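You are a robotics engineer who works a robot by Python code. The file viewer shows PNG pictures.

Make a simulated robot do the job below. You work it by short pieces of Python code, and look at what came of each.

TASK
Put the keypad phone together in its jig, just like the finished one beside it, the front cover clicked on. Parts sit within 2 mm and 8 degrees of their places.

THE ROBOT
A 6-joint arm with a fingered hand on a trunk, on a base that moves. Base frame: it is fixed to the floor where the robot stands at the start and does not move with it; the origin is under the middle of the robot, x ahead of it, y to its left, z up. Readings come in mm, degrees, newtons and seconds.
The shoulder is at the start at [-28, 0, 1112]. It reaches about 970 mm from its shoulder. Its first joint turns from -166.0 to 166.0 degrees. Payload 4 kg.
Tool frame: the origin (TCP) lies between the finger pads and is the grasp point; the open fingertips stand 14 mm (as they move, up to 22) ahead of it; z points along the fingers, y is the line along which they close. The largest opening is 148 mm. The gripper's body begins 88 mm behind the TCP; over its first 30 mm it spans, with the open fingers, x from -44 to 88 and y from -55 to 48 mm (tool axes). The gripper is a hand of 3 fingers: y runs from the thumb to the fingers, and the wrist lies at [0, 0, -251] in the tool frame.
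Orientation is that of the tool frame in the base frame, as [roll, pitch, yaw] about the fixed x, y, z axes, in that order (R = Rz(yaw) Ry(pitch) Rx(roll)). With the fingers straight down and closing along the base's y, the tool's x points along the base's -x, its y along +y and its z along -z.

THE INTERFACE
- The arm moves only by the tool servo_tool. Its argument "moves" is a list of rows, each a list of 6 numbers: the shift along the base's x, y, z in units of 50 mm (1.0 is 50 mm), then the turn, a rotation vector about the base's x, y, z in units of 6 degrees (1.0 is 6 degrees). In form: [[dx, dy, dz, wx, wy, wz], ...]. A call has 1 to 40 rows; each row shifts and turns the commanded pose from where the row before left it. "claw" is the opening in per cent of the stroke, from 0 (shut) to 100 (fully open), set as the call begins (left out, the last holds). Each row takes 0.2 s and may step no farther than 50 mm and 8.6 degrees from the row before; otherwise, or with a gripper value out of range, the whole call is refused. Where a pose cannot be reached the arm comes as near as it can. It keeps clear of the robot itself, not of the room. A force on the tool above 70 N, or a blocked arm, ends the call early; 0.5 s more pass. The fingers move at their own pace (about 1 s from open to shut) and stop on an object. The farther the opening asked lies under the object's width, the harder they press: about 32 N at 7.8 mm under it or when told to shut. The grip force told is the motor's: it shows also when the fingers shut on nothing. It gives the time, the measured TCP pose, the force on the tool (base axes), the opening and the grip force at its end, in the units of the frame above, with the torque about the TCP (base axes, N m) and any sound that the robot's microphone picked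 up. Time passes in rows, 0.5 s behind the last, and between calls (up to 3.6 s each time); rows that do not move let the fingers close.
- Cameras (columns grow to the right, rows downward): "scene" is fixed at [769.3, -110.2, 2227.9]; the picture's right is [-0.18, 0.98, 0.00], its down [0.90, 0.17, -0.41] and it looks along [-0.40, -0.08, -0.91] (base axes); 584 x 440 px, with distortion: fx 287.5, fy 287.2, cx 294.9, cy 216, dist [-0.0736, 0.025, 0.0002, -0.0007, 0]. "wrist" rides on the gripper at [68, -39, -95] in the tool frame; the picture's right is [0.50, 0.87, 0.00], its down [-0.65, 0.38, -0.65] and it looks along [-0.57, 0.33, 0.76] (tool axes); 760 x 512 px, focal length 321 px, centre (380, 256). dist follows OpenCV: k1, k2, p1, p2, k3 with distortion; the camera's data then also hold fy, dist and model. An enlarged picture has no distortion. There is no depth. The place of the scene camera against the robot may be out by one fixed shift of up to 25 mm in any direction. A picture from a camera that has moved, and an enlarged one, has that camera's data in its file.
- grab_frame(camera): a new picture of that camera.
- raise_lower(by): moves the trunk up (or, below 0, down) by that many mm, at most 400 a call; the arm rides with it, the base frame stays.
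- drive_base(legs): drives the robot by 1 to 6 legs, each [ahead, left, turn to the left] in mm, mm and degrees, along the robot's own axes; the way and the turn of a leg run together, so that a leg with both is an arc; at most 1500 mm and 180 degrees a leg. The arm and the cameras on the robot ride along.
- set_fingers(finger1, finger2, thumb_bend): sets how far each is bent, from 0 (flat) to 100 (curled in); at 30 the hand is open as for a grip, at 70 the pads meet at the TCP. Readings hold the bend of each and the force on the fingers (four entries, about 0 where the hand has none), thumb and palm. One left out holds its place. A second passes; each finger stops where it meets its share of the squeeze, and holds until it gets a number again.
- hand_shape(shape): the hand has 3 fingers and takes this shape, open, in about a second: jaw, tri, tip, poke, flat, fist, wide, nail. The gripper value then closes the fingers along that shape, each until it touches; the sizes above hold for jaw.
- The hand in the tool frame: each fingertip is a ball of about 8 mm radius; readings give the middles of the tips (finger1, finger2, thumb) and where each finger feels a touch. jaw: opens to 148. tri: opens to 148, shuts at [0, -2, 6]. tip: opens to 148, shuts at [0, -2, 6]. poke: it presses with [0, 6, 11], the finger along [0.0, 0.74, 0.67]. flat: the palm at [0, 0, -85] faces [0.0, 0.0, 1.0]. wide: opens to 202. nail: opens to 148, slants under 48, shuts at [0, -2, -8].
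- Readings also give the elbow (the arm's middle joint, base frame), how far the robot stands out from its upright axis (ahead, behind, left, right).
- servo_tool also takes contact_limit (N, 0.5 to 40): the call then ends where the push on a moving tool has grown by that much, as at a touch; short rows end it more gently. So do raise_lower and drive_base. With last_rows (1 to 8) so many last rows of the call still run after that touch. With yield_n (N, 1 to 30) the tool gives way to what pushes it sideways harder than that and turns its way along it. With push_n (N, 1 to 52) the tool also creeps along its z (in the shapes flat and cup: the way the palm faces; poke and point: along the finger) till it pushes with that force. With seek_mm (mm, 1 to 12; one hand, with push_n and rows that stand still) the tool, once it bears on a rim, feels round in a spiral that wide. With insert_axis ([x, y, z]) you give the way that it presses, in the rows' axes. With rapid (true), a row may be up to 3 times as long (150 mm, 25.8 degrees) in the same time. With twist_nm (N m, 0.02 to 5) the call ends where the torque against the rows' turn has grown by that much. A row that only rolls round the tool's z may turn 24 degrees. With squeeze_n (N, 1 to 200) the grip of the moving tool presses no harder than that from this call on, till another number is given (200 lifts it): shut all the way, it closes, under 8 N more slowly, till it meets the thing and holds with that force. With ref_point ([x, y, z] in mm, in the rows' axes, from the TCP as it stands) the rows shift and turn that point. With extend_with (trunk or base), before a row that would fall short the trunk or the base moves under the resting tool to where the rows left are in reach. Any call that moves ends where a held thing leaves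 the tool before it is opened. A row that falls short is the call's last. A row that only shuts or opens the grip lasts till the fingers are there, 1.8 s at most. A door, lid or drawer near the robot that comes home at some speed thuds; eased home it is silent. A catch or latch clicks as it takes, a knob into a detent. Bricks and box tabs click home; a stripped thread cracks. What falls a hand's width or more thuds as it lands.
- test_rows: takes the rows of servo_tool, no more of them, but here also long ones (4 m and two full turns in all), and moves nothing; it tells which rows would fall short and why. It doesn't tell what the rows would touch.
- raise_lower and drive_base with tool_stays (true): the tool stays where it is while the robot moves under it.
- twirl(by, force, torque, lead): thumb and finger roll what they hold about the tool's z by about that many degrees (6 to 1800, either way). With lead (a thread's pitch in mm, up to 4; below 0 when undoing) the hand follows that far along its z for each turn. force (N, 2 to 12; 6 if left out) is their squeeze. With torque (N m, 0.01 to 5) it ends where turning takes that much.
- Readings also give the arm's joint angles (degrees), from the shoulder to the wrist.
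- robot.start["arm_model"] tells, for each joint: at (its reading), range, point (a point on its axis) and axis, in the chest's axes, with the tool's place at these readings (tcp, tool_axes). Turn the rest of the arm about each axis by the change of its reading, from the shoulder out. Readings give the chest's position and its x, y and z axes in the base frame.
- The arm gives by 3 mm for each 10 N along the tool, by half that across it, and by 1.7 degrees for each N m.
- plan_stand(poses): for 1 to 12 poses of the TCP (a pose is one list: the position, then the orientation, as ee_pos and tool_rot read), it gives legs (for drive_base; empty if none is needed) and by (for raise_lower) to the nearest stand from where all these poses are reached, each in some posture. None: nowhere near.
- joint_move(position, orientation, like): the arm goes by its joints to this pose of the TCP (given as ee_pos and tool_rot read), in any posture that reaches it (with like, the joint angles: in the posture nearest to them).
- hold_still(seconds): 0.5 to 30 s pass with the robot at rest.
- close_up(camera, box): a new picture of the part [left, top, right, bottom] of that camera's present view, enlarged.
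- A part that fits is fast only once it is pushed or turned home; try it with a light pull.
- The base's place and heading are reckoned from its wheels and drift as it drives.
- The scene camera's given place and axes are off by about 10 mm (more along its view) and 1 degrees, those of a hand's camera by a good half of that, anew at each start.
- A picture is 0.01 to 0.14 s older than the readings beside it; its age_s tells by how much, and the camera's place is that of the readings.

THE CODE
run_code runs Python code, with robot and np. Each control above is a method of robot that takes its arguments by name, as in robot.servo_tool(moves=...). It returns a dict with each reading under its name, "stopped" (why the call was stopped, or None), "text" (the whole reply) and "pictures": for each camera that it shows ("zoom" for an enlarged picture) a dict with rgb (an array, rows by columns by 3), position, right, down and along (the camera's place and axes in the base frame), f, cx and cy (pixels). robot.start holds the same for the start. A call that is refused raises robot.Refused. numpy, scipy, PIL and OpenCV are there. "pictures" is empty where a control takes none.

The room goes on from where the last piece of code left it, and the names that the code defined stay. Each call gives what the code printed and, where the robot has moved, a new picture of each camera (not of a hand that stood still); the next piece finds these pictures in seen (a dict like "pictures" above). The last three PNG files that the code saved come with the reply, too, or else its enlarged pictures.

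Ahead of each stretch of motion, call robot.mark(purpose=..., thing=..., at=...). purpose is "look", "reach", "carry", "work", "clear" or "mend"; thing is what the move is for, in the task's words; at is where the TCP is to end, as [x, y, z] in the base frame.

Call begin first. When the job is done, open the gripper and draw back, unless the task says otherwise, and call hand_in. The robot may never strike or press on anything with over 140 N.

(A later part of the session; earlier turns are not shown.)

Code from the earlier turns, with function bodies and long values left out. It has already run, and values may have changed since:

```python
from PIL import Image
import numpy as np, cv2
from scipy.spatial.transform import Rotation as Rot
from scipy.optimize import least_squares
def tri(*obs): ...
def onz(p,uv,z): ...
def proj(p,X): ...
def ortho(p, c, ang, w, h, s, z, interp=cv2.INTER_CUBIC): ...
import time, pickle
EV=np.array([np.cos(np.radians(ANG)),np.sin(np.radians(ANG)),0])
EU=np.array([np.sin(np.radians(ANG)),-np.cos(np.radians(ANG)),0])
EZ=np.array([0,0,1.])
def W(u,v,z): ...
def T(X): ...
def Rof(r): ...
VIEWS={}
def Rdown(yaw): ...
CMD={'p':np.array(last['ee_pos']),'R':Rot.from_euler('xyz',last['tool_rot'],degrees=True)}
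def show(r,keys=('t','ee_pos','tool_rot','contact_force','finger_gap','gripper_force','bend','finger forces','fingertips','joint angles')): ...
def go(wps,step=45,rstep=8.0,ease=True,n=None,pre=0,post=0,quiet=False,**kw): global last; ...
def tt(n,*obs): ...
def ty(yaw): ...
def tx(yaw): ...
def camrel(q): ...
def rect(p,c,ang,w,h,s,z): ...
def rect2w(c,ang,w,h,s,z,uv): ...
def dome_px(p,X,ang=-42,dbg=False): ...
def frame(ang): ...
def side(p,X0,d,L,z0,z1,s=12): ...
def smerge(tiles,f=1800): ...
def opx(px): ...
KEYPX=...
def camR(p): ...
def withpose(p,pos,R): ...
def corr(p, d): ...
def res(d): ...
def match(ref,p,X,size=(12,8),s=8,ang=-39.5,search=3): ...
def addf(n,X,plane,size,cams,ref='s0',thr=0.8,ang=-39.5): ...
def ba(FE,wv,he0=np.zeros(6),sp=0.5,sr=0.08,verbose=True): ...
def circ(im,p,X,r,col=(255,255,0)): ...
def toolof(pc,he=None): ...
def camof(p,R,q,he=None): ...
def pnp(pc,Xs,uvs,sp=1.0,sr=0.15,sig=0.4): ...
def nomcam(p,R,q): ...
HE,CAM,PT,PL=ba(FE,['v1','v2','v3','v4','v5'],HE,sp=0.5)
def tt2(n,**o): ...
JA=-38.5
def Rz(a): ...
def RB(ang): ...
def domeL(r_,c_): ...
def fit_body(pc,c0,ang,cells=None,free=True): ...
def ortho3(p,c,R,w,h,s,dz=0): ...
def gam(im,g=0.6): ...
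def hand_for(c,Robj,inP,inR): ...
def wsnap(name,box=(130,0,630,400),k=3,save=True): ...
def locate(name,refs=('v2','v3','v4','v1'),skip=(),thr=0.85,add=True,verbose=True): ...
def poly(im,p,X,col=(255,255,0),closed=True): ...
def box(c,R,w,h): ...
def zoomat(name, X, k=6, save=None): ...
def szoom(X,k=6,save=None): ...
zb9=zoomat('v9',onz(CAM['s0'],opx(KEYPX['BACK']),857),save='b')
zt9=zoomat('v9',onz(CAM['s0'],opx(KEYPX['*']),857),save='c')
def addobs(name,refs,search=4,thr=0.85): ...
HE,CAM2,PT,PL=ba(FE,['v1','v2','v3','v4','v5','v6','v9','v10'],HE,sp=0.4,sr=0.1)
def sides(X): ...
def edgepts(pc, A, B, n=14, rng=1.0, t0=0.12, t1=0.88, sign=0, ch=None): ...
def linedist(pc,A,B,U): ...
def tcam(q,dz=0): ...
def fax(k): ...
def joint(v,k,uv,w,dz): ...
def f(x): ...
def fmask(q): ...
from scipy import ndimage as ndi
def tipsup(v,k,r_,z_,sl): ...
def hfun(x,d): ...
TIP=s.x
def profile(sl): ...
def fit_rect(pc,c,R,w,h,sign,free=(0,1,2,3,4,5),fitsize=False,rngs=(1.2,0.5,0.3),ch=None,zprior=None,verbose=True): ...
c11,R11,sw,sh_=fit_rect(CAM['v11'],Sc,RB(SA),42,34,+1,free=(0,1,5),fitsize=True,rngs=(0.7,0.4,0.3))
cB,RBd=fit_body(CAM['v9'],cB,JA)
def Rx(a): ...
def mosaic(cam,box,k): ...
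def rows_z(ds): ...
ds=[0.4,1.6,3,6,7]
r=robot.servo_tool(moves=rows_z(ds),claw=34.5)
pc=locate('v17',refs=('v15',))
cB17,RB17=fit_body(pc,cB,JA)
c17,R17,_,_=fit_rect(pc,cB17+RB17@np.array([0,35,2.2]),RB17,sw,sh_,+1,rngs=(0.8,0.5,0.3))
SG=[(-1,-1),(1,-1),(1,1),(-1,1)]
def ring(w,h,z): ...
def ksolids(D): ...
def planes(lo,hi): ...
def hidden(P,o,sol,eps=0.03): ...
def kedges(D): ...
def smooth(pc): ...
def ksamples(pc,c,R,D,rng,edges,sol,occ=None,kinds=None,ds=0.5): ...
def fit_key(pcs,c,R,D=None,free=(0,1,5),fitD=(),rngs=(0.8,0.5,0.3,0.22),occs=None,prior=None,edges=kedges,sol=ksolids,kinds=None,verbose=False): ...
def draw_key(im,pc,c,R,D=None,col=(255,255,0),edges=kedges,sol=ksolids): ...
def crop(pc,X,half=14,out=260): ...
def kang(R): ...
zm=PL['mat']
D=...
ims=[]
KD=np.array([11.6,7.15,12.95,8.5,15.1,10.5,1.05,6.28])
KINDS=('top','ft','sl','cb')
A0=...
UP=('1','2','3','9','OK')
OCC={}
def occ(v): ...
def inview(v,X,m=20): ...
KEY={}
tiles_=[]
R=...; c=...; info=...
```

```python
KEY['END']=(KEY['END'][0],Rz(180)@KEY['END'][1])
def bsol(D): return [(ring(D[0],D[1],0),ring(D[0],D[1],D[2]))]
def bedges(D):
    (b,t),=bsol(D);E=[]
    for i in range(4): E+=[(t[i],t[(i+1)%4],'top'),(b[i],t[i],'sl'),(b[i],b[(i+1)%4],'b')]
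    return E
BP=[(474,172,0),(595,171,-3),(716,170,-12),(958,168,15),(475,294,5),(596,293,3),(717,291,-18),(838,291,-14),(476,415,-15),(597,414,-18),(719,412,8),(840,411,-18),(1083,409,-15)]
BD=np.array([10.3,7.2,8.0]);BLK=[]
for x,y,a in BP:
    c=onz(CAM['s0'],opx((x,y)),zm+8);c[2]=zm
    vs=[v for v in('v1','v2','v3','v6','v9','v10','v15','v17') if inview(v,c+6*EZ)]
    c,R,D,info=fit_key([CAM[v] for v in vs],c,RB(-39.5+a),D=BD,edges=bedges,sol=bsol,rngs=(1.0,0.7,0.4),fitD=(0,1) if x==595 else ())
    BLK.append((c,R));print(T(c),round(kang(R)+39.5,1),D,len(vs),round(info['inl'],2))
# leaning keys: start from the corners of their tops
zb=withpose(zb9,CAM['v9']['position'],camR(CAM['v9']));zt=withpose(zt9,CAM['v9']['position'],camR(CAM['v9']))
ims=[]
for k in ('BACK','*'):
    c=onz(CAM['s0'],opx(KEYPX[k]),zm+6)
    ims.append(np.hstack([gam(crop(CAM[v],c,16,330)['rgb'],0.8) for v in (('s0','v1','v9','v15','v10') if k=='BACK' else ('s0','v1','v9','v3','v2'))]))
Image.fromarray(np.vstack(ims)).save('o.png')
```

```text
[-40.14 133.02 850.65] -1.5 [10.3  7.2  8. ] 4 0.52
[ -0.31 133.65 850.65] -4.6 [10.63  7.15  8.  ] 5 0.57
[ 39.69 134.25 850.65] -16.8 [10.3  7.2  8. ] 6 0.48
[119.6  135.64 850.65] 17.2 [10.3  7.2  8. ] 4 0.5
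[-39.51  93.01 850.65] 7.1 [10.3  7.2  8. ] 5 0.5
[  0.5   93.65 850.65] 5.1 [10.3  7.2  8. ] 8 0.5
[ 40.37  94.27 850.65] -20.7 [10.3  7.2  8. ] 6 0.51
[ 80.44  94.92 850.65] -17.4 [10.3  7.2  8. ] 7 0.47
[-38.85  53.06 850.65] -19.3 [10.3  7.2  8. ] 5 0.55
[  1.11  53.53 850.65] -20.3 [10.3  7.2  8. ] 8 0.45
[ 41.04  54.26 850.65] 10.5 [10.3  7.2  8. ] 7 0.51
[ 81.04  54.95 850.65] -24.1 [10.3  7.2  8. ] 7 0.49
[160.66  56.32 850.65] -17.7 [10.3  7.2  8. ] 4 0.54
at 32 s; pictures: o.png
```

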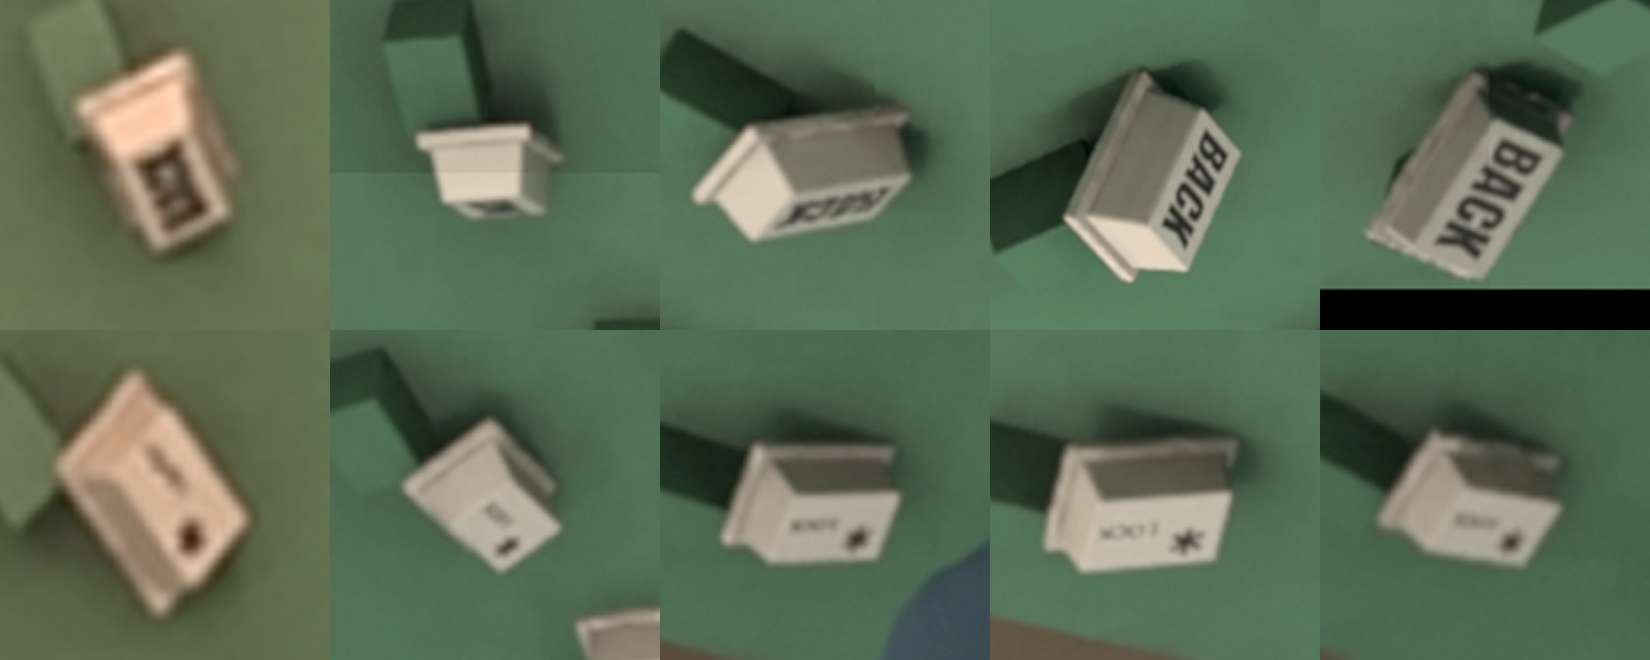

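```python
def key_pnp(obs,c,R):
    def f(x):
        R_=Rot.from_rotvec(x[3:]).as_matrix()@R
        return np.concatenate([proj(q,x[:3]+R_@np.array([a*KD[0]/2,b*KD[1]/2,KD[7]]))-uv for q,(a,b),uv in obs])
    s=least_squares(f,np.r_[c,0,0,0]);return s.x[:3],Rot.from_rotvec(s.x[3:]).as_matrix()@R,np.abs(s.fun).max()
TB=np.stack([EU,EV,EZ],1)
def tdesc(c,R): return f"{T(c)} normal {TB.T@R[:,2]} tilt {np.degrees(np.arccos(min(1,R[2,2]))):.1f} xaxis {TB.T@R[:,0]}"
c=onz(CAM['s0'],opx(KEYPX['BACK']),zm+6);q15=crop(CAM['v15'],c,16,330);q9=crop(CAM['v9'],c,16,330)
cK,RK,e=key_pnp([(q15,(-1,-1),(211,111)),(q15,(-1,1),(251,153)),(q15,(1,1),(199,270)),(q15,(1,-1),(155,224)),(q9,(1,-1),(134,191)),(q9,(1,1),(93,240)),(q9,(-1,-1),(250,174))],c,RB(-50));print(e)
cK,RK,_,info=fit_key([CAM[v] for v in('v1','v9','v15','v17','v10','v6')],cK,RK,free=range(6),kinds=KINDS,rngs=(0.6,0.4,0.3));KEY['BACK']=(cK,RK);print(tdesc(cK,RK),info['inl'])
c=onz(CAM['s0'],opx(KEYPX['*']),zm+6);q3=crop(CAM['v3'],c,16,330);q1=crop(CAM['v1'],c,16,330)
cK,RK,e=key_pnp([(q3,(-1,-1),(240,161)),(q3,(1,-1),(115,171)),(q3,(1,1),(92,242)),(q3,(-1,1),(224,231)),(q1,(-1,1),(172,242)),(q1,(-1,-1),(230,198))],c,RB(-40));print(e)
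cK,RK,_,info=fit_key([CAM[v] for v in('v1','v9','v3','v2','v4')],cK,RK,free=range(6),kinds=KINDS,rngs=(0.6,0.4,0.3));KEY['*']=(cK,RK);print(tdesc(cK,RK),info['inl'])
for k in('BACK','*'):
    c,R=KEY[k];print(k,'flange bottom corners',T(c+ring(KD[4],KD[5],0)@R.T)-[0,0,zm])
for (u,v),a in (((79.7,134.9),15),((159.6,136.2),0),((120.4,95.5),0),((160.3,96.2),10),((121,55.6),-7)): BLK.append((W(u,v,zm),RB(-39.5+a)))
def mapimg(s=4.5,u0=-150,u1=190,v0=-10,v1=160):
    im=np.full((int((v1-v0)*s),int((u1-u0)*s),3),255,np.uint8);P=lambda X:np.round(np.stack([(T(X)[...,0]-u0)*s,(v1-T(X)[...,1])*s],-1)).astype(np.int32)
    for c,R in BLK: cv2.fillPoly(im,[P(c+ring(10.5,7.2,0)@R.T)],(60,160,60))
    for k,(c,R) in KEY.items():
        if k in DONE: continue
        cv2.polylines(im,[P(c+ring(KD[4],KD[5],0)@R.T)],True,(0,0,0));cv2.polylines(im,[P(c+ring(KD[0],KD[1],KD[7])@R.T)],True,(200,0,0));cv2.putText(im,k,tuple(map(int,P(c)+[-12,5])),0,0.45,(0,0,200))
    return im,P
DONE={}
Image.fromarray(mapimg()[0]).save('o.png')
```

```text
3.831447572378977
[ 71.92  93.69 856.25] normal [-0.73  0.18  0.66] tilt 48.6 xaxis [ 0.63 -0.2   0.75] 0.5601404741000878
2.120253835985295
[-50.61 126.44 855.64] normal [-0.36 -0.45  0.81] tilt 35.5 xaxis [ 0.92 -0.05  0.38] 0.6346633416458853
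BACK flange bottom corners [[ 65.75  90.14  -0.23]
 [ 75.28  87.13  11.1 ]
 [ 78.09  97.25  11.42]
 [ 68.56 100.25   0.1 ]]
* flange bottom corners [[-56.91 122.17  -0.17]
 [-42.96 121.37   5.55]
 [-44.32 130.7   10.17]
 [-58.27 131.51   4.44]]
at 32 s; pictures: o.png
```

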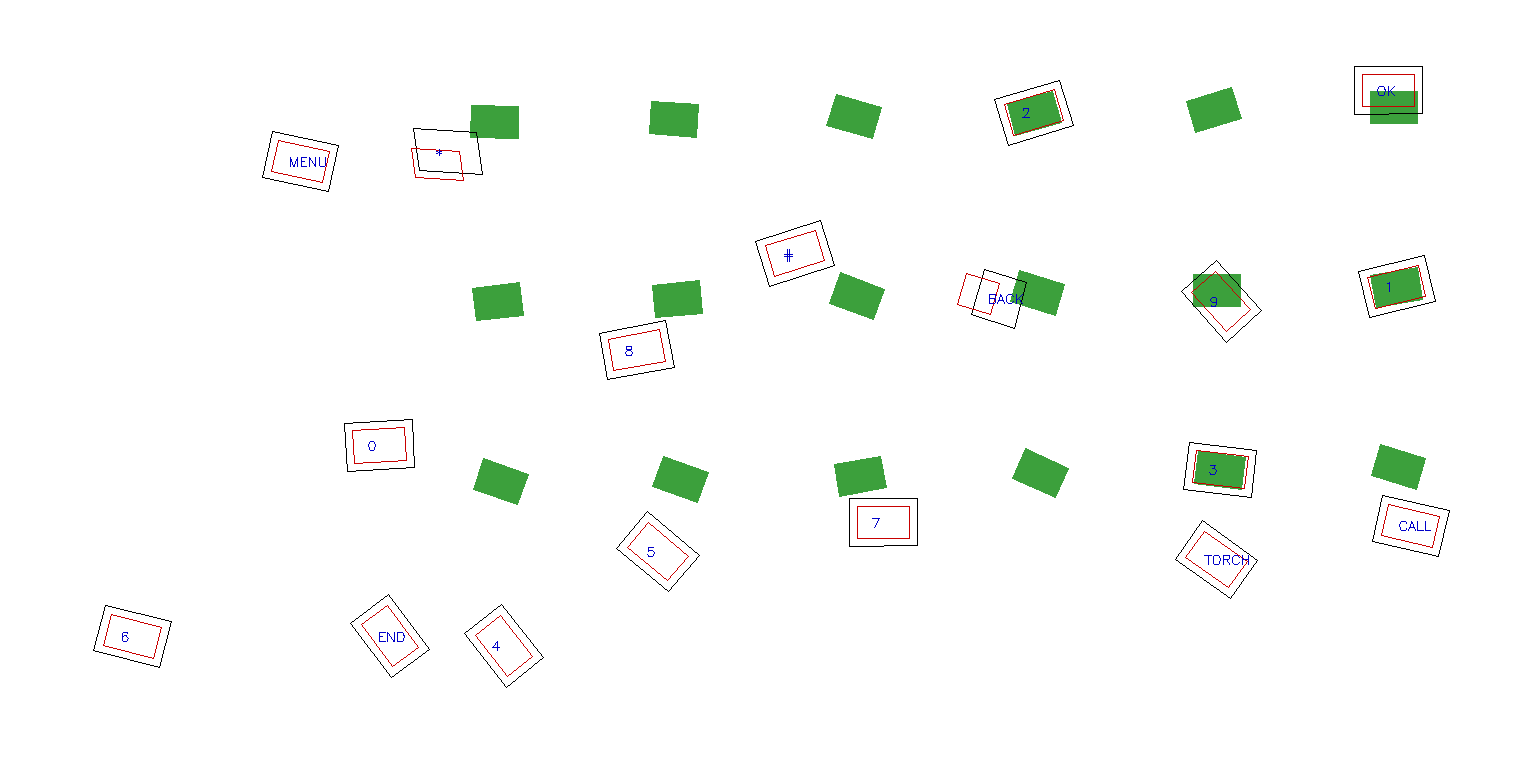

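```python
CELL={k:(i//3,i%3) for i,k in enumerate(['MENU','TORCH','BACK','CALL','OK','END','1','2','3','4','5','6','7','8','9','*','0','#'])}
BODY=[cB17.copy(),RB(-38.54)]
def cellpos(k): return BODY[0]+BODY[1]@domeL(*CELL[k])
def grasp_pose(k,rel=90,d=2.15,ztop=-1.4):
    c,R=KEY[k];yaw=kang(R)+rel
    return c+d*ty(yaw)+(KD[7]+ztop)*EZ,yaw
k='6';g,yaw=grasp_pose(k)
robot.mark(purpose='reach',thing='key 6',at=list(g))
p0=CMD['p'].copy();mid=p0+0.45*(g-p0);mid[2]=893
r=go([(mid,Rdown(44)),(g+10*EZ,Rdown(yaw))],step=35,claw=10)
pc=wsnap('v18',box=(150,60,610,400),k=3.4)
```

```text
stopped: None | T [-119.54   20.82  865.7 ] | t: 33.8 | ee_pos: [831.1, -1.0, 865.7] | tool_rot: [-179.8, 0.3, 36.6] | contact_force: [0.7, -0.8, -0.3] | finger_gap: 14.5 | gripper_force: 0.1 | bend: [72.0, 72.0, 59.0] | finger forces: [0.0, 0.0, 0.1, 0.1, 0.1, 0.0] | fingertips: [[13.3, 7.1, -7.9], [-13.0, 6.8, -8.7], [-0.5, -15.9, -8.3]] | joint angles: [13.2, 37.4, 0.0, 92.4, 2.6, 42.4, 38.8]
  cmd-meas [ 0.38  0.49 -0.17]
at 34 s; pictures: scene, wrist, v18.png
```

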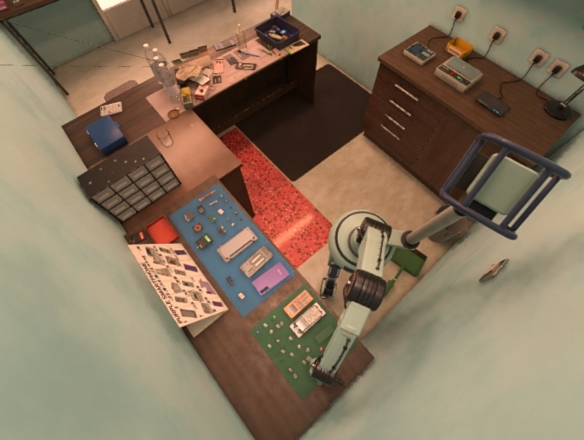

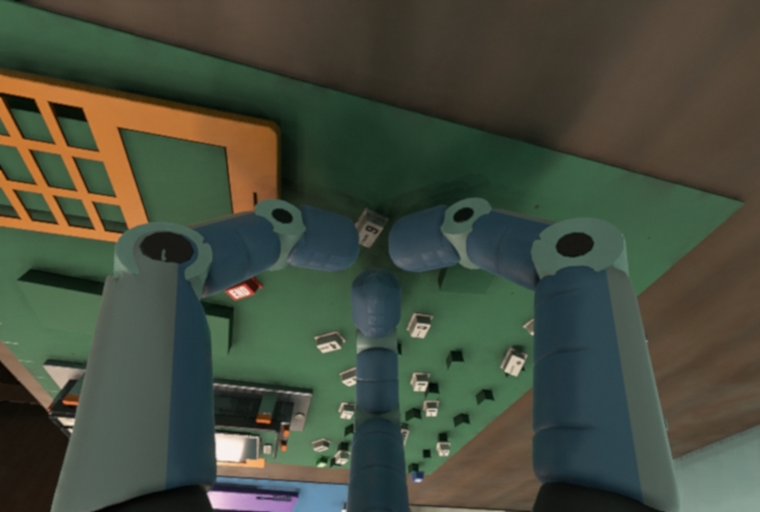

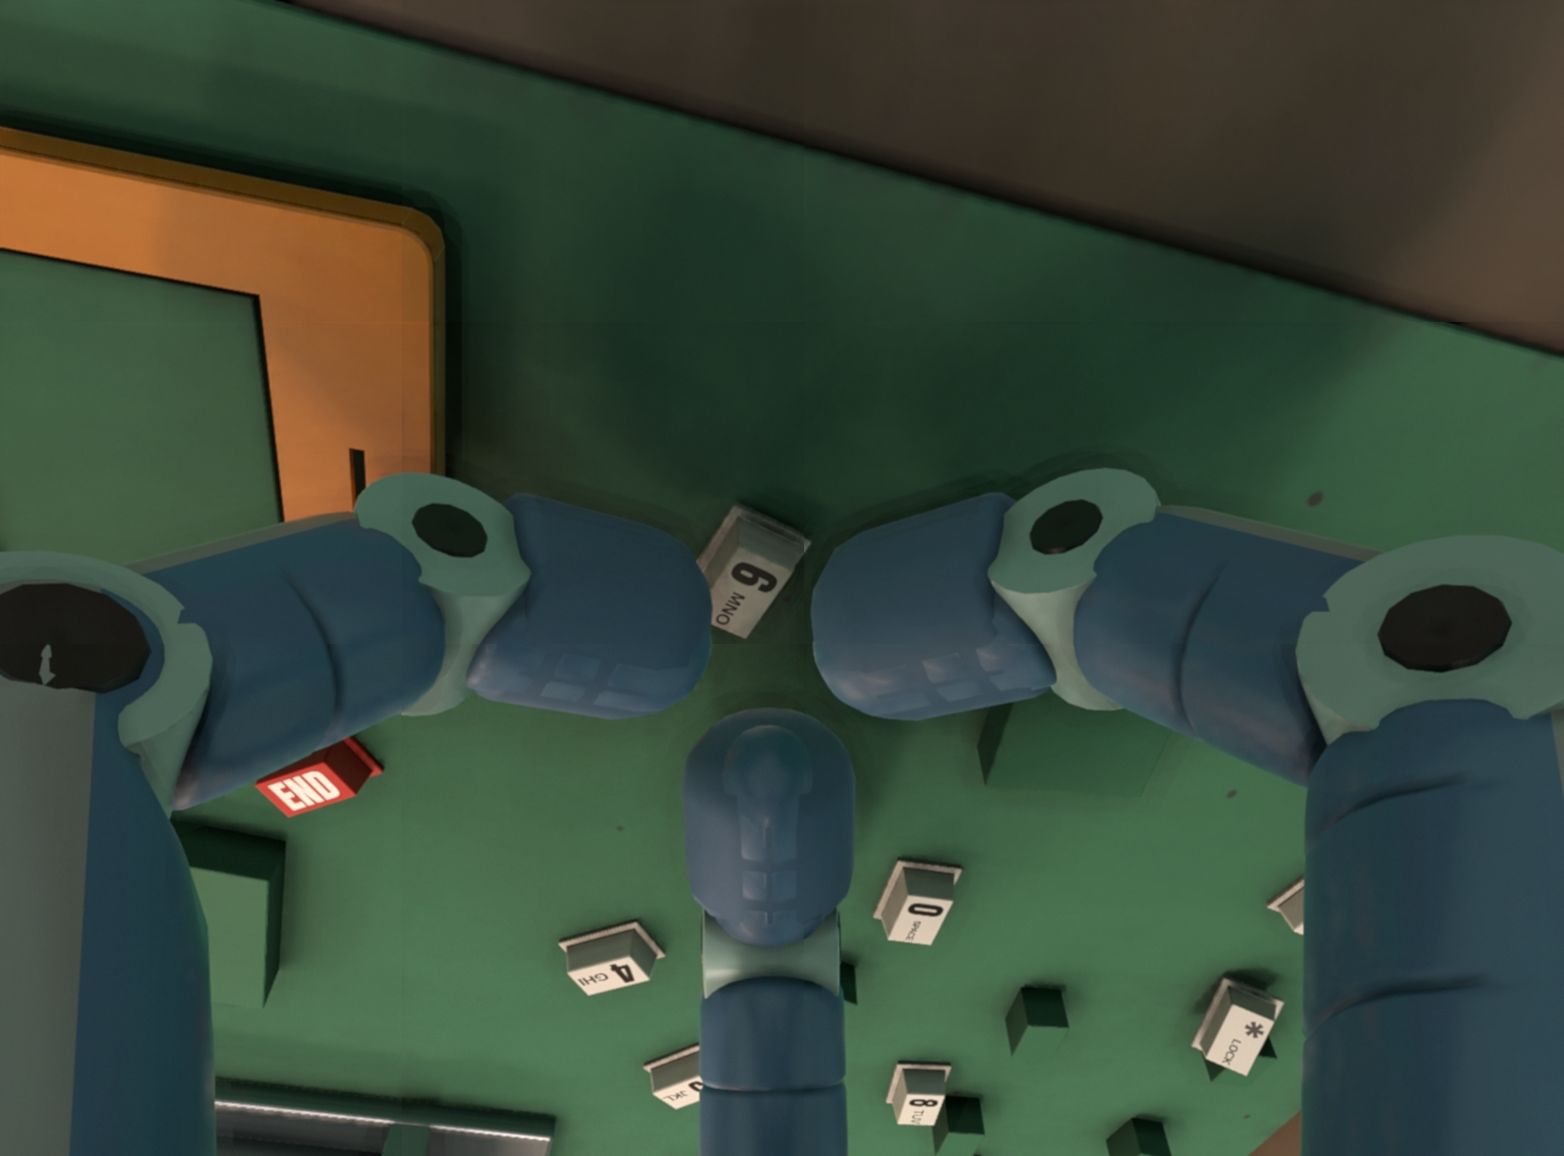

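```python
pc=locate('v18',refs=('v10','v9','v3'),skip=('k6',))
p,R=toolof(pc)
cK,RK,_,info=fit_key([pc],*KEY['6'],occs=[occ('v18')],kinds=KINDS,rngs=(0.6,0.4,0.3));print('key',T(cK)-T(KEY['6'][0]),kang(RK)-kang(KEY['6'][1]),info['inl'],'in tool',R.T@(cK+KD[7]*EZ-p))
for kk,uv in (('th',(450,530)),('f1',(1066,527))): print(kk,'distal joint',joint('v18',kk,uv,8.9,0))
for kk,uv in (('th',(70,637)),('f1',(1444,628))): print(kk,'mid joint',joint('v18',kk,uv,9.5,0),joint('v18',kk,uv,12,0))
print('tool axis px',proj(tcam(VIEWS['v18']),np.array([[0,0,-7.],[-13,7.5,-7]])))
for kk,r_ in (('f1',14.9),('f2',14.9),('th',15.5)):
    o=tipsup('v18',kk,r_,-8.3,67.4);print(kk,'resid vs model',np.round((o[:,3]-hfun(TIP,o))[::3],2))
for uv in ((443,250),(443,450)): print('cover edge',R.T@(onz(pc,uv,861)-p))
print('riser',[R.T@(onz(pc,uv,858.7)-p) for uv in ((986,783),(1142,797))])
```

```text
v18 4 ['k8', 'k0', 'k4', 'sp2'] d [ 0.71  0.44  0.42 -0.05  0.04 -0.21] rms 0.21 tool-cmd [0.47 0.94 0.05]
key [-0.01 -0.03  0.  ] -0.2081660026259371 0.75 in tool [ 0.25 -3.2   8.66]
th distal joint [ 36.6  -13.45]
f1 distal joint [ 36.32 -14.12]
th mid joint [ 55.64 -40.25] [ 54.92 -42.5 ]
f1 mid joint [ 55.72 -41.36] [ 55.1  -43.62]
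tool axis px [[764.74 694.43]
 [767.2  789.07]]
f1 resid vs model [ 0.19  0.24  0.43  0.46  0.24  0.13 -0.05 -0.28 -0.18]
f2 resid vs model [-0.01 -0.46 -1.04 -1.45 -2.11 -2.53 -1.47 -0.47 -0.02  0.08]
th resid vs model [ 0.29  0.49  0.47  0.14 -0.18  0.67  0.38  0.37  0.38]
cover edge [ 24.08 -46.32   4.59]
cover edge [  4.4  -39.93   4.62]
riser [array([-10.76,  40.19,   6.85]), array([-2.64, 60.71,  6.81])]
at 34 s; pictures: none, as the robot has not moved
```

```python
X1,e=tri((CAM['v18'],(259,295)),(CAM['v3'],(1019,837)),(CAM['v5'],(1070,1057)));print(T(X1),e)
X2,e=tri((CAM['v3'],(870,793)),(CAM['v5'],(890,1014)),(CAM['v2'],(1000,872)));print(T(X2),e)
zc=X1[2]
Cc=onz(CAM['s0'],opx((222,829)),zc)
ims=[gam(ortho(CAM[v],Cc,-36.0,70,150,7,zc),0.8) for v in ('s0','v3','v5','v18')]
Image.fromarray(np.hstack(ims)).save('o.png');print(T(Cc))
```

```text
[-144.87  -34.27  859.27] [0.3, 0.5, 0.2]
[-89.33 -56.47 893.25] [2.6, 11.1, 12.6]
[-121.26  -83.43  859.27]
at 34 s; pictures: o.png
```

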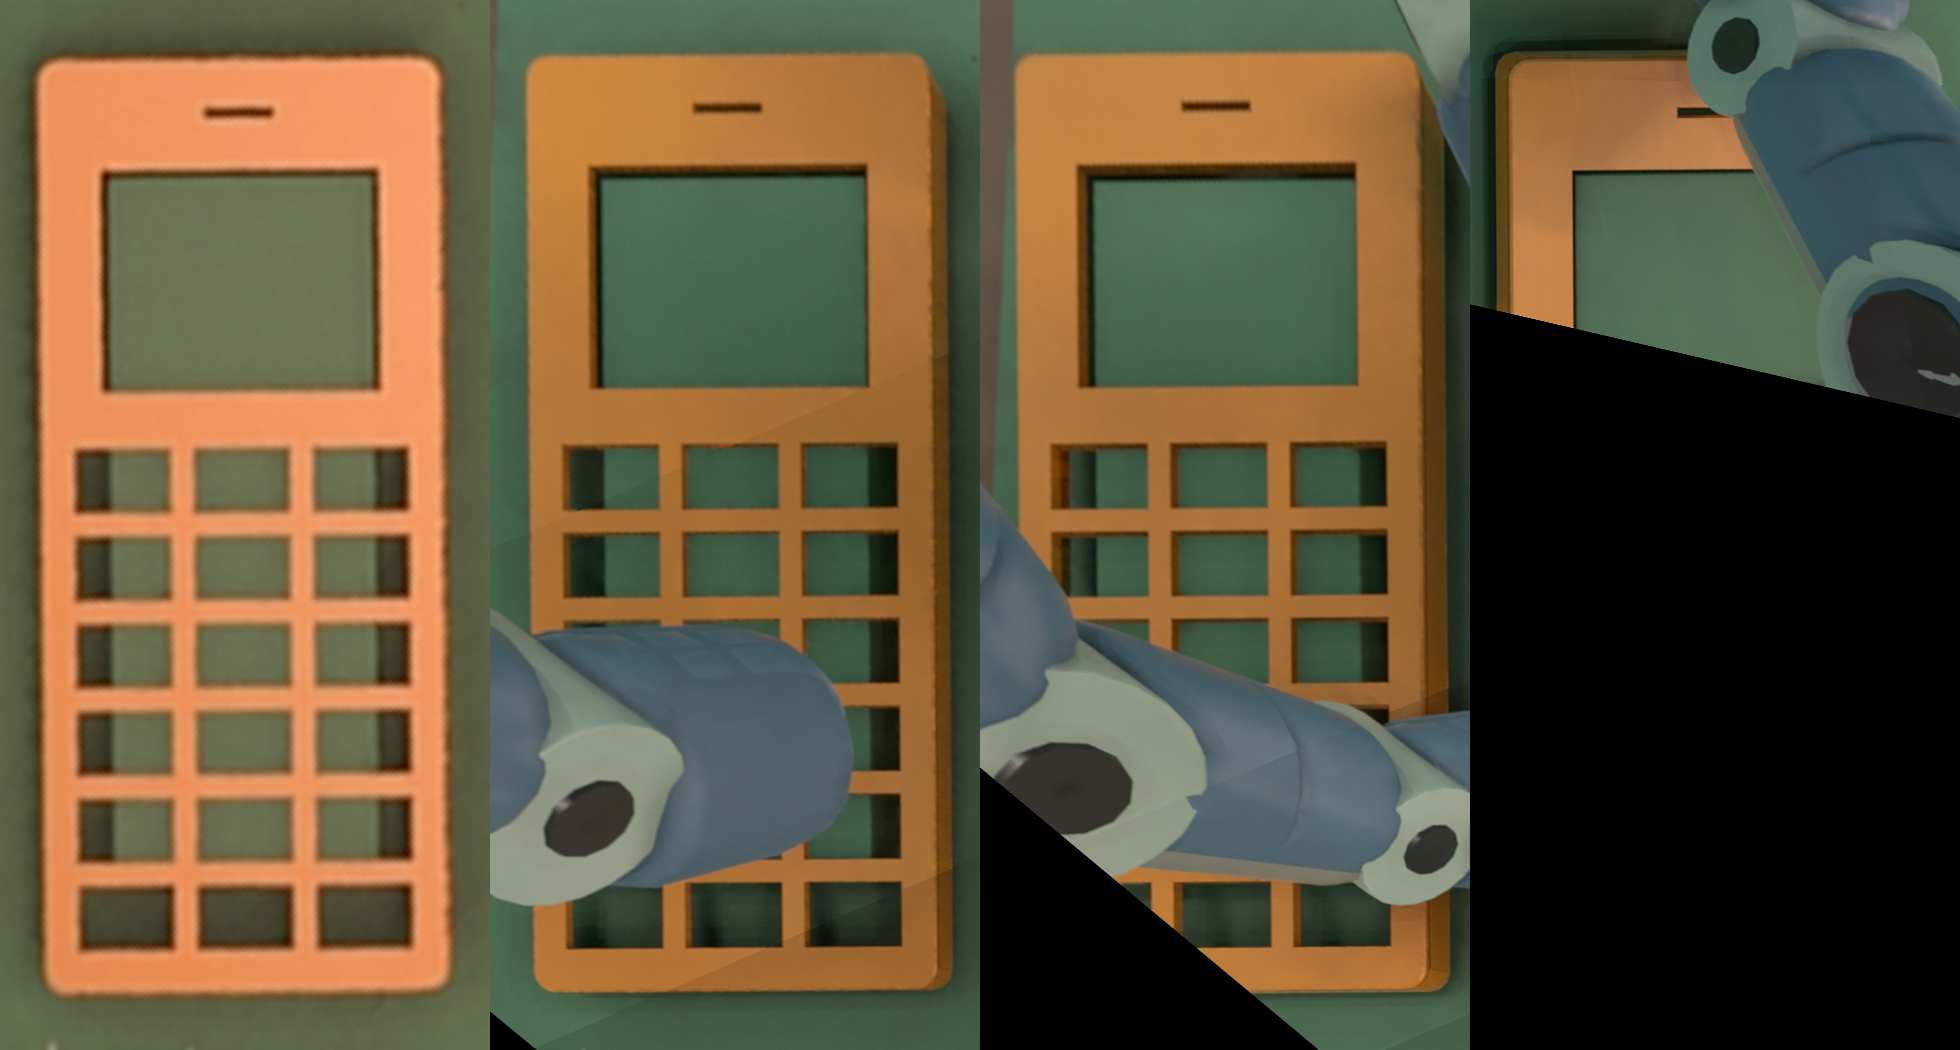

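```python
KEY['6']=(cK,RK)
def goal_for(pc,Ptop,want,Rcmd):
    # commanded position that brings world point Ptop to `want` in the tool frame, with commanded turn Rcmd
    p,R=toolof(pc);Rn=(Rcmd*CMD['R'].inv()).as_matrix()@R
    return CMD['p']+(Ptop-Rn@np.array(want))-p
R1=Rot.from_rotvec(np.radians(2)*tx(yaw))*CMD['R'];print('thumb dir z',(R1.as_matrix()@[0,-1,0])[2])
if (R1.as_matrix()@[0,-1,0])[2]<0: R1=Rot.from_rotvec(-np.radians(2)*tx(yaw))*CMD['R']
tg=goal_for(pc,cK+KD[7]*EZ,[0,-2.15,-1.1],R1)
r=go([(tg+5*EZ,R1),(tg,R1)],n=3,ease=False)
pc=wsnap('v19',box=(254,170,506,340),k=6,save=False)
p,R=toolof(pc)
CAM['v19']=pc
cK2,RK2,_,info=fit_key([pc],cK,RK,free=(0,1,2,5),occs=[occ('v19')],kinds=KINDS,rngs=(0.8,0.5,0.3),prior=[1,1,0.4,1,1,1]);print('in tool',R.T@(cK2+KD[7]*EZ-p),info)
im=gam(pc['rgb'],0.55);draw_key(im,pc,cK2,RK2);Image.fromarray(im[150:800,400:1100]).save('o.png')
```

```text
thumb dir z 0.034899496702500844
stopped: None | T [-119.65   19.69  853.6 ] | t: 34.9 | ee_pos: [830.3, -0.2, 853.6] | tool_rot: [-178.1, -0.1, 36.6] | contact_force: [0.2, 0.7, 0.2] | finger_gap: 14.8 | gripper_force: 0.1 | bend: [72.0, 71.0, 59.0] | finger forces: [0.0, 0.0, 0.1, 0.1, 0.0, 0.0] | fingertips: [[13.3, 7.1, -7.9], [-13.9, 8.1, -7.8], [-0.5, -15.9, -8.3]] | joint angles: [13.7, 38.9, 0.0, 91.6, 4.9, 42.9, 36.6]
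  cmd-meas [0.72 0.71 2.1 ]
in tool [ 0.52 -1.25 -1.83] {'n': 146, 'mad': 0.2973567992034955, 'inl': 0.9452054794520548, 'sd': array([0.04, 0.07, 0.1 , 0.12])}
at 35 s; pictures: scene, wrist, o.png
```

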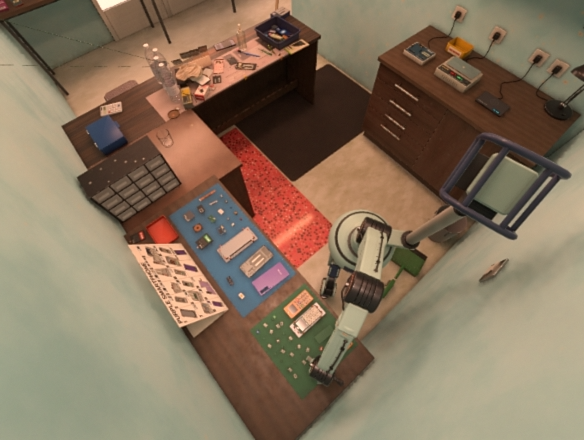

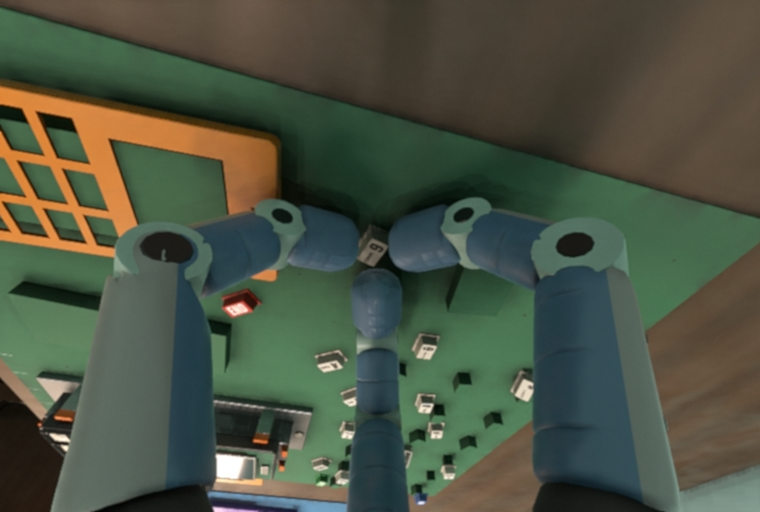

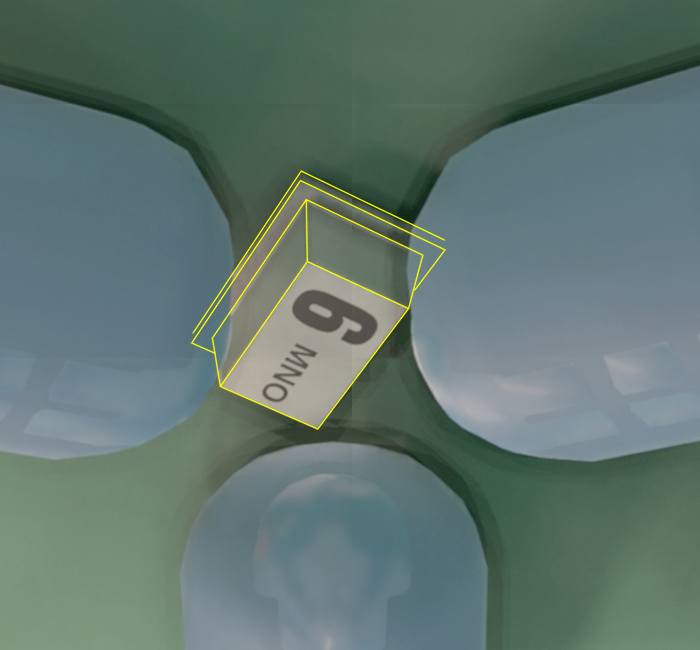

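```python
r=go([(CMD['p'],CMD['R'])],n=1,claw=0,squeeze_n=3)
pc=wsnap('v20',box=(254,170,506,340),k=6,save=False);CAM['v20']=pc
p,R=toolof(pc)
cK3,RK3,_,info=fit_key([pc],cK2,RK2,free=range(6),occs=[occ('v20')],kinds=KINDS,rngs=(1.2,0.8,0.5,0.3),prior=[1,1,0.5,3,3,3]);print('in tool',R.T@(cK3+KD[7]*EZ-p),tdesc(cK3,RK3),info)
im=gam(pc['rgb'],0.55);im2=im.copy();draw_key(im2,pc,cK3,RK3);Image.fromarray(np.hstack([im[150:800,400:1100],im2[150:800,400:1100]])).save('o.png')
```

```text
stopped: None | T [-120.4    19.98  856.8 ] | t: 35.7 | ee_pos: [831.0, 0.2, 856.8] | tool_rot: [-178.1, -0.1, 36.6] | contact_force: [0.0, 0.6, 1.5] | finger_gap: 6.0 | gripper_force: 3.2 | bend: [73.0, 73.0, 62.0] | finger forces: [2.7, 2.7, 0.0, 0.1, 3.6, 0.1] | fingertips: [[10.2, 5.9, -8.0], [-9.9, 5.6, -7.6], [0.1, -10.3, -8.1]] | joint angles: [13.7, 38.8, 0.0, 91.6, 4.9, 43.0, 36.6]
  >> touch: [[6.0, 1.9, 0.0], [-6.4, 2.2, 0.0], [1.0, -5.4, -1.3]]
  cmd-meas [ 0.02  0.31 -1.1 ]
in tool [ 0.31 -1.31 -2.04] [-121.26   18.67  851.5 ] normal [-0.02 -0.01  1.  ] tilt 1.0 xaxis [ 0.97 -0.26  0.01] {'n': 44, 'mad': 0.32196107416092945, 'inl': 0.8863636363636364, 'sd': array([0.16, 0.39, 0.53, 1.81, 1.55, 0.95])}
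at 36 s; pictures: scene, wrist, o.png
```

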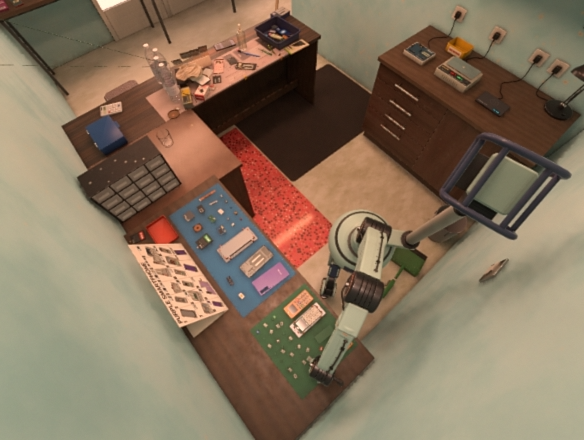

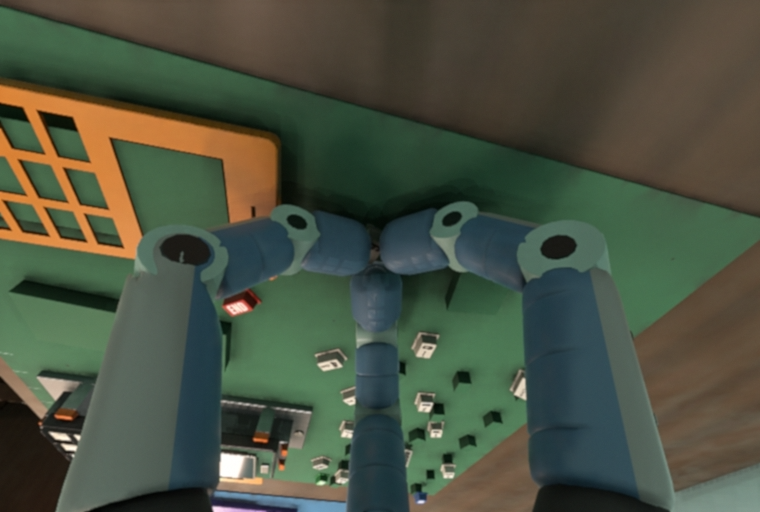

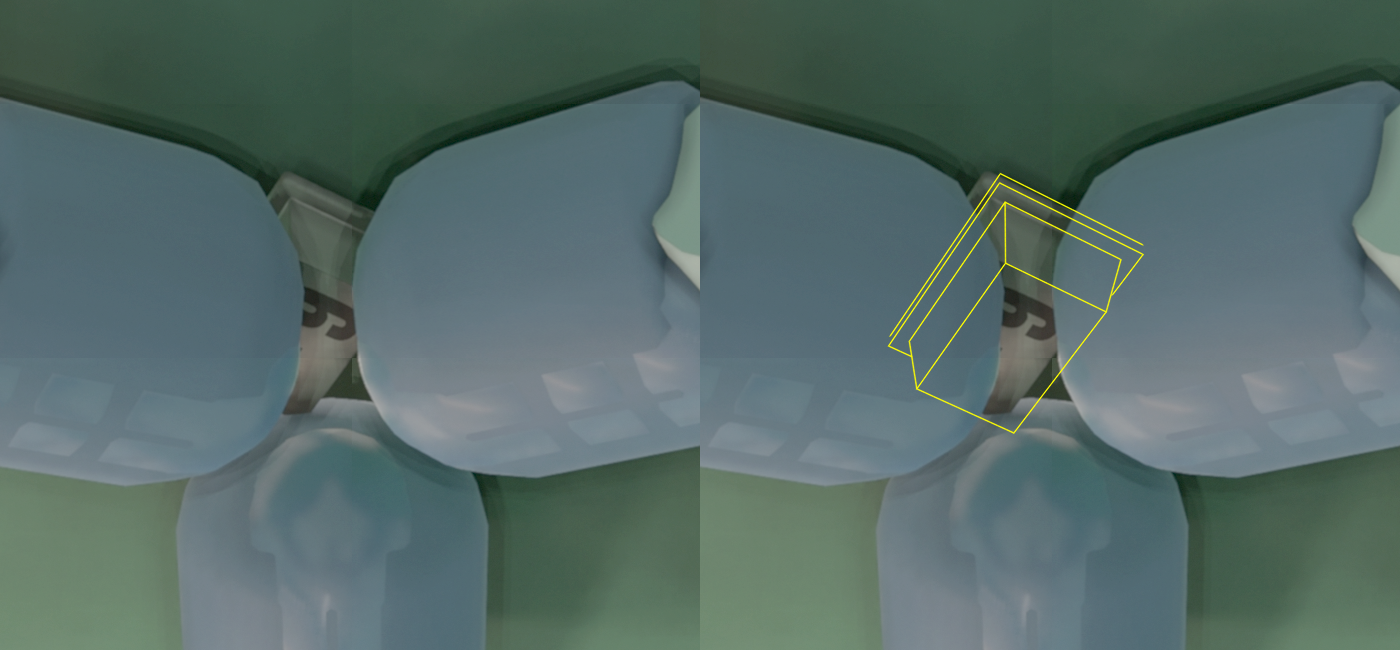

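```python
def fingermask(pc,dil=4):
    im=cv2.GaussianBlur(pc['rgb'].astype(np.float32),(0,0),1.6)+1
    m=(im[...,2]>im[...,1]*1.02)&(im[...,2]>im[...,0]*1.06)&(im[...,2]<im[...,1]*1.5)
    m=ndi.binary_opening(m,iterations=2);lab,n=ndi.label(m);sz=ndi.sum(m,lab,range(1,n+1));m=np.isin(lab,1+np.nonzero(sz>4000)[0])
    m=ndi.binary_fill_holes(m) if False else m
    return ndi.binary_dilation(m,iterations=dil)
LS=16
def toprect(pc,c,R,img,w=None,h=None):
    w=w or KD[0]-0.5;h=h or KD[1]-0.5
    U,V=np.meshgrid((np.arange(int(w*LS))+0.5-int(w*LS)/2)/LS,(np.arange(int(h*LS))+0.5-int(h*LS)/2)/LS)
    m=proj(pc,c+KD[7]*R[:,2]+U[...,None]*R[:,0]-V[...,None]*R[:,1]).astype(np.float32)
    return cv2.remap(img,m[...,0],m[...,1],cv2.INTER_LINEAR)
def lum(pc):
    if pc.get('_l') is None:
        im=pc['rgb'].astype(np.float32);pc['_l']=np.log(cv2.GaussianBlur(im.mean(2),(0,0),0.9)+6)
    return pc['_l']
LABEL={}
def set_label(k,pc,c,R,m):
    LABEL[k]=(toprect(pc,c,R,lum(pc)),toprect(pc,c,R,(~m).astype(np.float32))>0.99)
def hp(a,m,s=14):
    m=m.astype(np.float32);return (a-cv2.GaussianBlur(a*m,(0,0),s)/np.maximum(cv2.GaussianBlur(m,(0,0),s),1e-3))
def label_score(k,pc,c,R,vis):
    t,tm=LABEL[k];a=toprect(pc,c,R,lum(pc));m=(toprect(pc,c,R,vis)>0.99)&tm
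    if m.sum()<600: return -1
    yy,xx=np.nonzero(m);A=np.stack([np.ones(len(xx)),xx,yy],1);P=np.linalg.pinv(A)
    x=a[m];y=t[m];x=x-A@(P@x);y=y-A@(P@y)
    return float(x@y/np.sqrt((x@x)*(y@y)+1e-9))
from scipy.optimize import minimize
def held_fit(k,pc,c,R,search=1.8,tilt=2.0,zs=0.25,dbg=None):
    m=fingermask(pc);vis=(~m).astype(np.float32);best=[]
    def pose(x): return c+R[:,0]*x[0]+R[:,1]*x[1],R@Rz(x[2])
    for dx in np.arange(-search,search+.01,0.3):
        for dy in np.arange(-search,search+.01,0.3): best.append((label_score(k,pc,*pose([dx,dy,0]),vis),dx,dy))
    best.sort(reverse=True);res=[]
    for b in best[:3]:
        s=minimize(lambda x:-label_score(k,pc,*pose([x[0],x[1],x[2]*10]),vis),[b[1],b[2],0],method='Nelder-Mead',options=dict(xatol=0.01,fatol=1e-4,initial_simplex=np.array([b[1],b[2],0])+np.r_[np.zeros((1,3)),np.eye(3)*0.2]))
        res.append((s.fun,s.x))
    f0,x=min(res,key=lambda t:t[0]);c1,R1=pose([x[0],x[1],x[2]*10])
    # label anchor: centre of the inked, visible part
    t,tm=LABEL[k];mm=(toprect(pc,c1,R1,vis)>0.99)&tm;gy,gx=np.gradient(t);wgt=(gx**2+gy**2)*ndi.binary_erosion(mm,iterations=2);yy,xx=np.mgrid[:t.shape[0],:t.shape[1]]
    La=np.array([((wgt*xx).sum()/wgt.sum()+0.5-t.shape[1]/2)/LS,-((wgt*yy).sum()/wgt.sum()+0.5-t.shape[0]/2)/LS,KD[7]]);ua=proj(pc,c1+R1@La);da=proj(pc,c1+R1@(La+[0,2,0]))-ua
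    cc,RR=c1,R1
    for rng in (0.5,0.35,0.25):
        ss=ksamples(pc,cc,RR,KD,rng,kedges,ksolids,ndi.binary_dilation(m,iterations=3),KINDS,ds=0.25);E=kedges(KD)
        def un(x):
            R_=Rot.from_rotvec(np.radians(x[3:])).as_matrix()@RR;return cc+RR@[0,0,4]+x[:3]-R_@[0,0,4],R_
        def f(x):
            c_,R_=un(x);r=[0.7*w*linedist(pc,c_+R_@E[ei][0],c_+R_@E[ei][1],U)/0.8 for ei,U,w,sc in ss]
            u=proj(pc,c_+R_@La);d=proj(pc,c_+R_@(La+[0,2,0]))-u
            for _ in range(12): r.append((u-ua)/0.8)
            r.append([np.degrees((d[0]*da[1]-d[1]*da[0])/(da@da))/1.5])
            rv=np.degrees(Rot.from_matrix(R.T@R_).as_rotvec())
            r.append(np.repeat([R[:,2]@(c_+R_@[0,0,4]-c-R@[0,0,4])/zs/4,rv[0]/tilt/4,rv[1]/tilt/4],16))
            return np.concatenate(r)
        s=least_squares(f,np.zeros(6),loss='cauchy');cc,RR=un(s.x)
    info=f"ncc {-f0:.2f} label shift {x[:2]} {x[2]*10:.1f}; edges {sum(len(e[1]) for e in ss)} inl {np.mean(np.abs(s.fun)<1.5):.2f}; change {R.T@(cc-c)} {np.degrees(Rot.from_matrix(R.T@RR).as_rotvec())}"
    q=crop(pc,cc+3*RR[:,2],11,480);im=gam(q['rgb'],0.5);im2=im.copy();draw_key(im2,q,cc,RR)
    return cc,RR,info,np.hstack([im,im2])
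set_label('6',CAM['v19'],cK2,RK2,fingermask(CAM['v19']))
t0=time.time()
cK3,RK3,info,im=held_fit('6',pc,cK2,RK2);print(info,time.time()-t0);print('in tool',R.T@(cK3+KD[7]*RK3[:,2]-p))
Image.fromarray(im).save('o.png')
```

```text
ncc 0.81 label shift [ 0.07 -1.41] -7.8; edges 84 inl 0.87; change [-0.92 -1.63  0.53] [-1.43  4.71 -4.06] 2.233152151107788
in tool [ 0.93 -2.76 -2.28]
at 36 s; pictures: o.png
```

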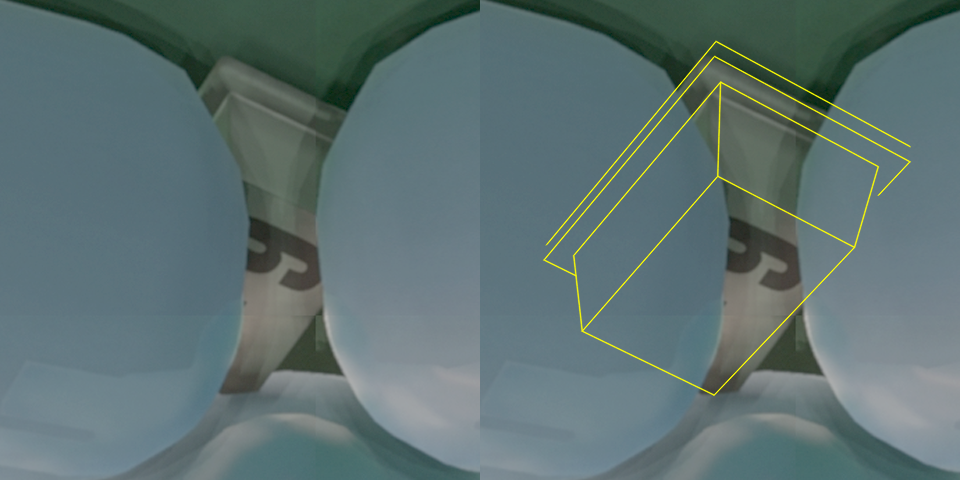

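```python
def kzoom(pc,k=6):
    p=robot.close_up(camera='wrist',box=[377-380/k,245-256/k,377+380/k,245+256/k])['pictures']['zoom']
    return withpose(p,pc['position'],camR(pc))
qz=kzoom(pc);qz2=kzoom(pc,12)
def stretch(im):
    a=im.astype(float);lo,hi=np.percentile(a,0.5),np.percentile(a,99.7);return (255*((a-lo)/(hi-lo)).clip(0,1)**0.8).astype(np.uint8)
a=crop(qz,cK3+3*EZ,9,640);b=crop(qz2,cK3+3*EZ,9,640)
m=fingermask(a);ia=stretch(a['rgb']);ia[m&~ndi.binary_erosion(m)]=(255,0,0)
Image.fromarray(np.hstack([ia,stretch(b['rgb'])])).save('o.png')
```

```text
at 36 s; pictures: o.png
```

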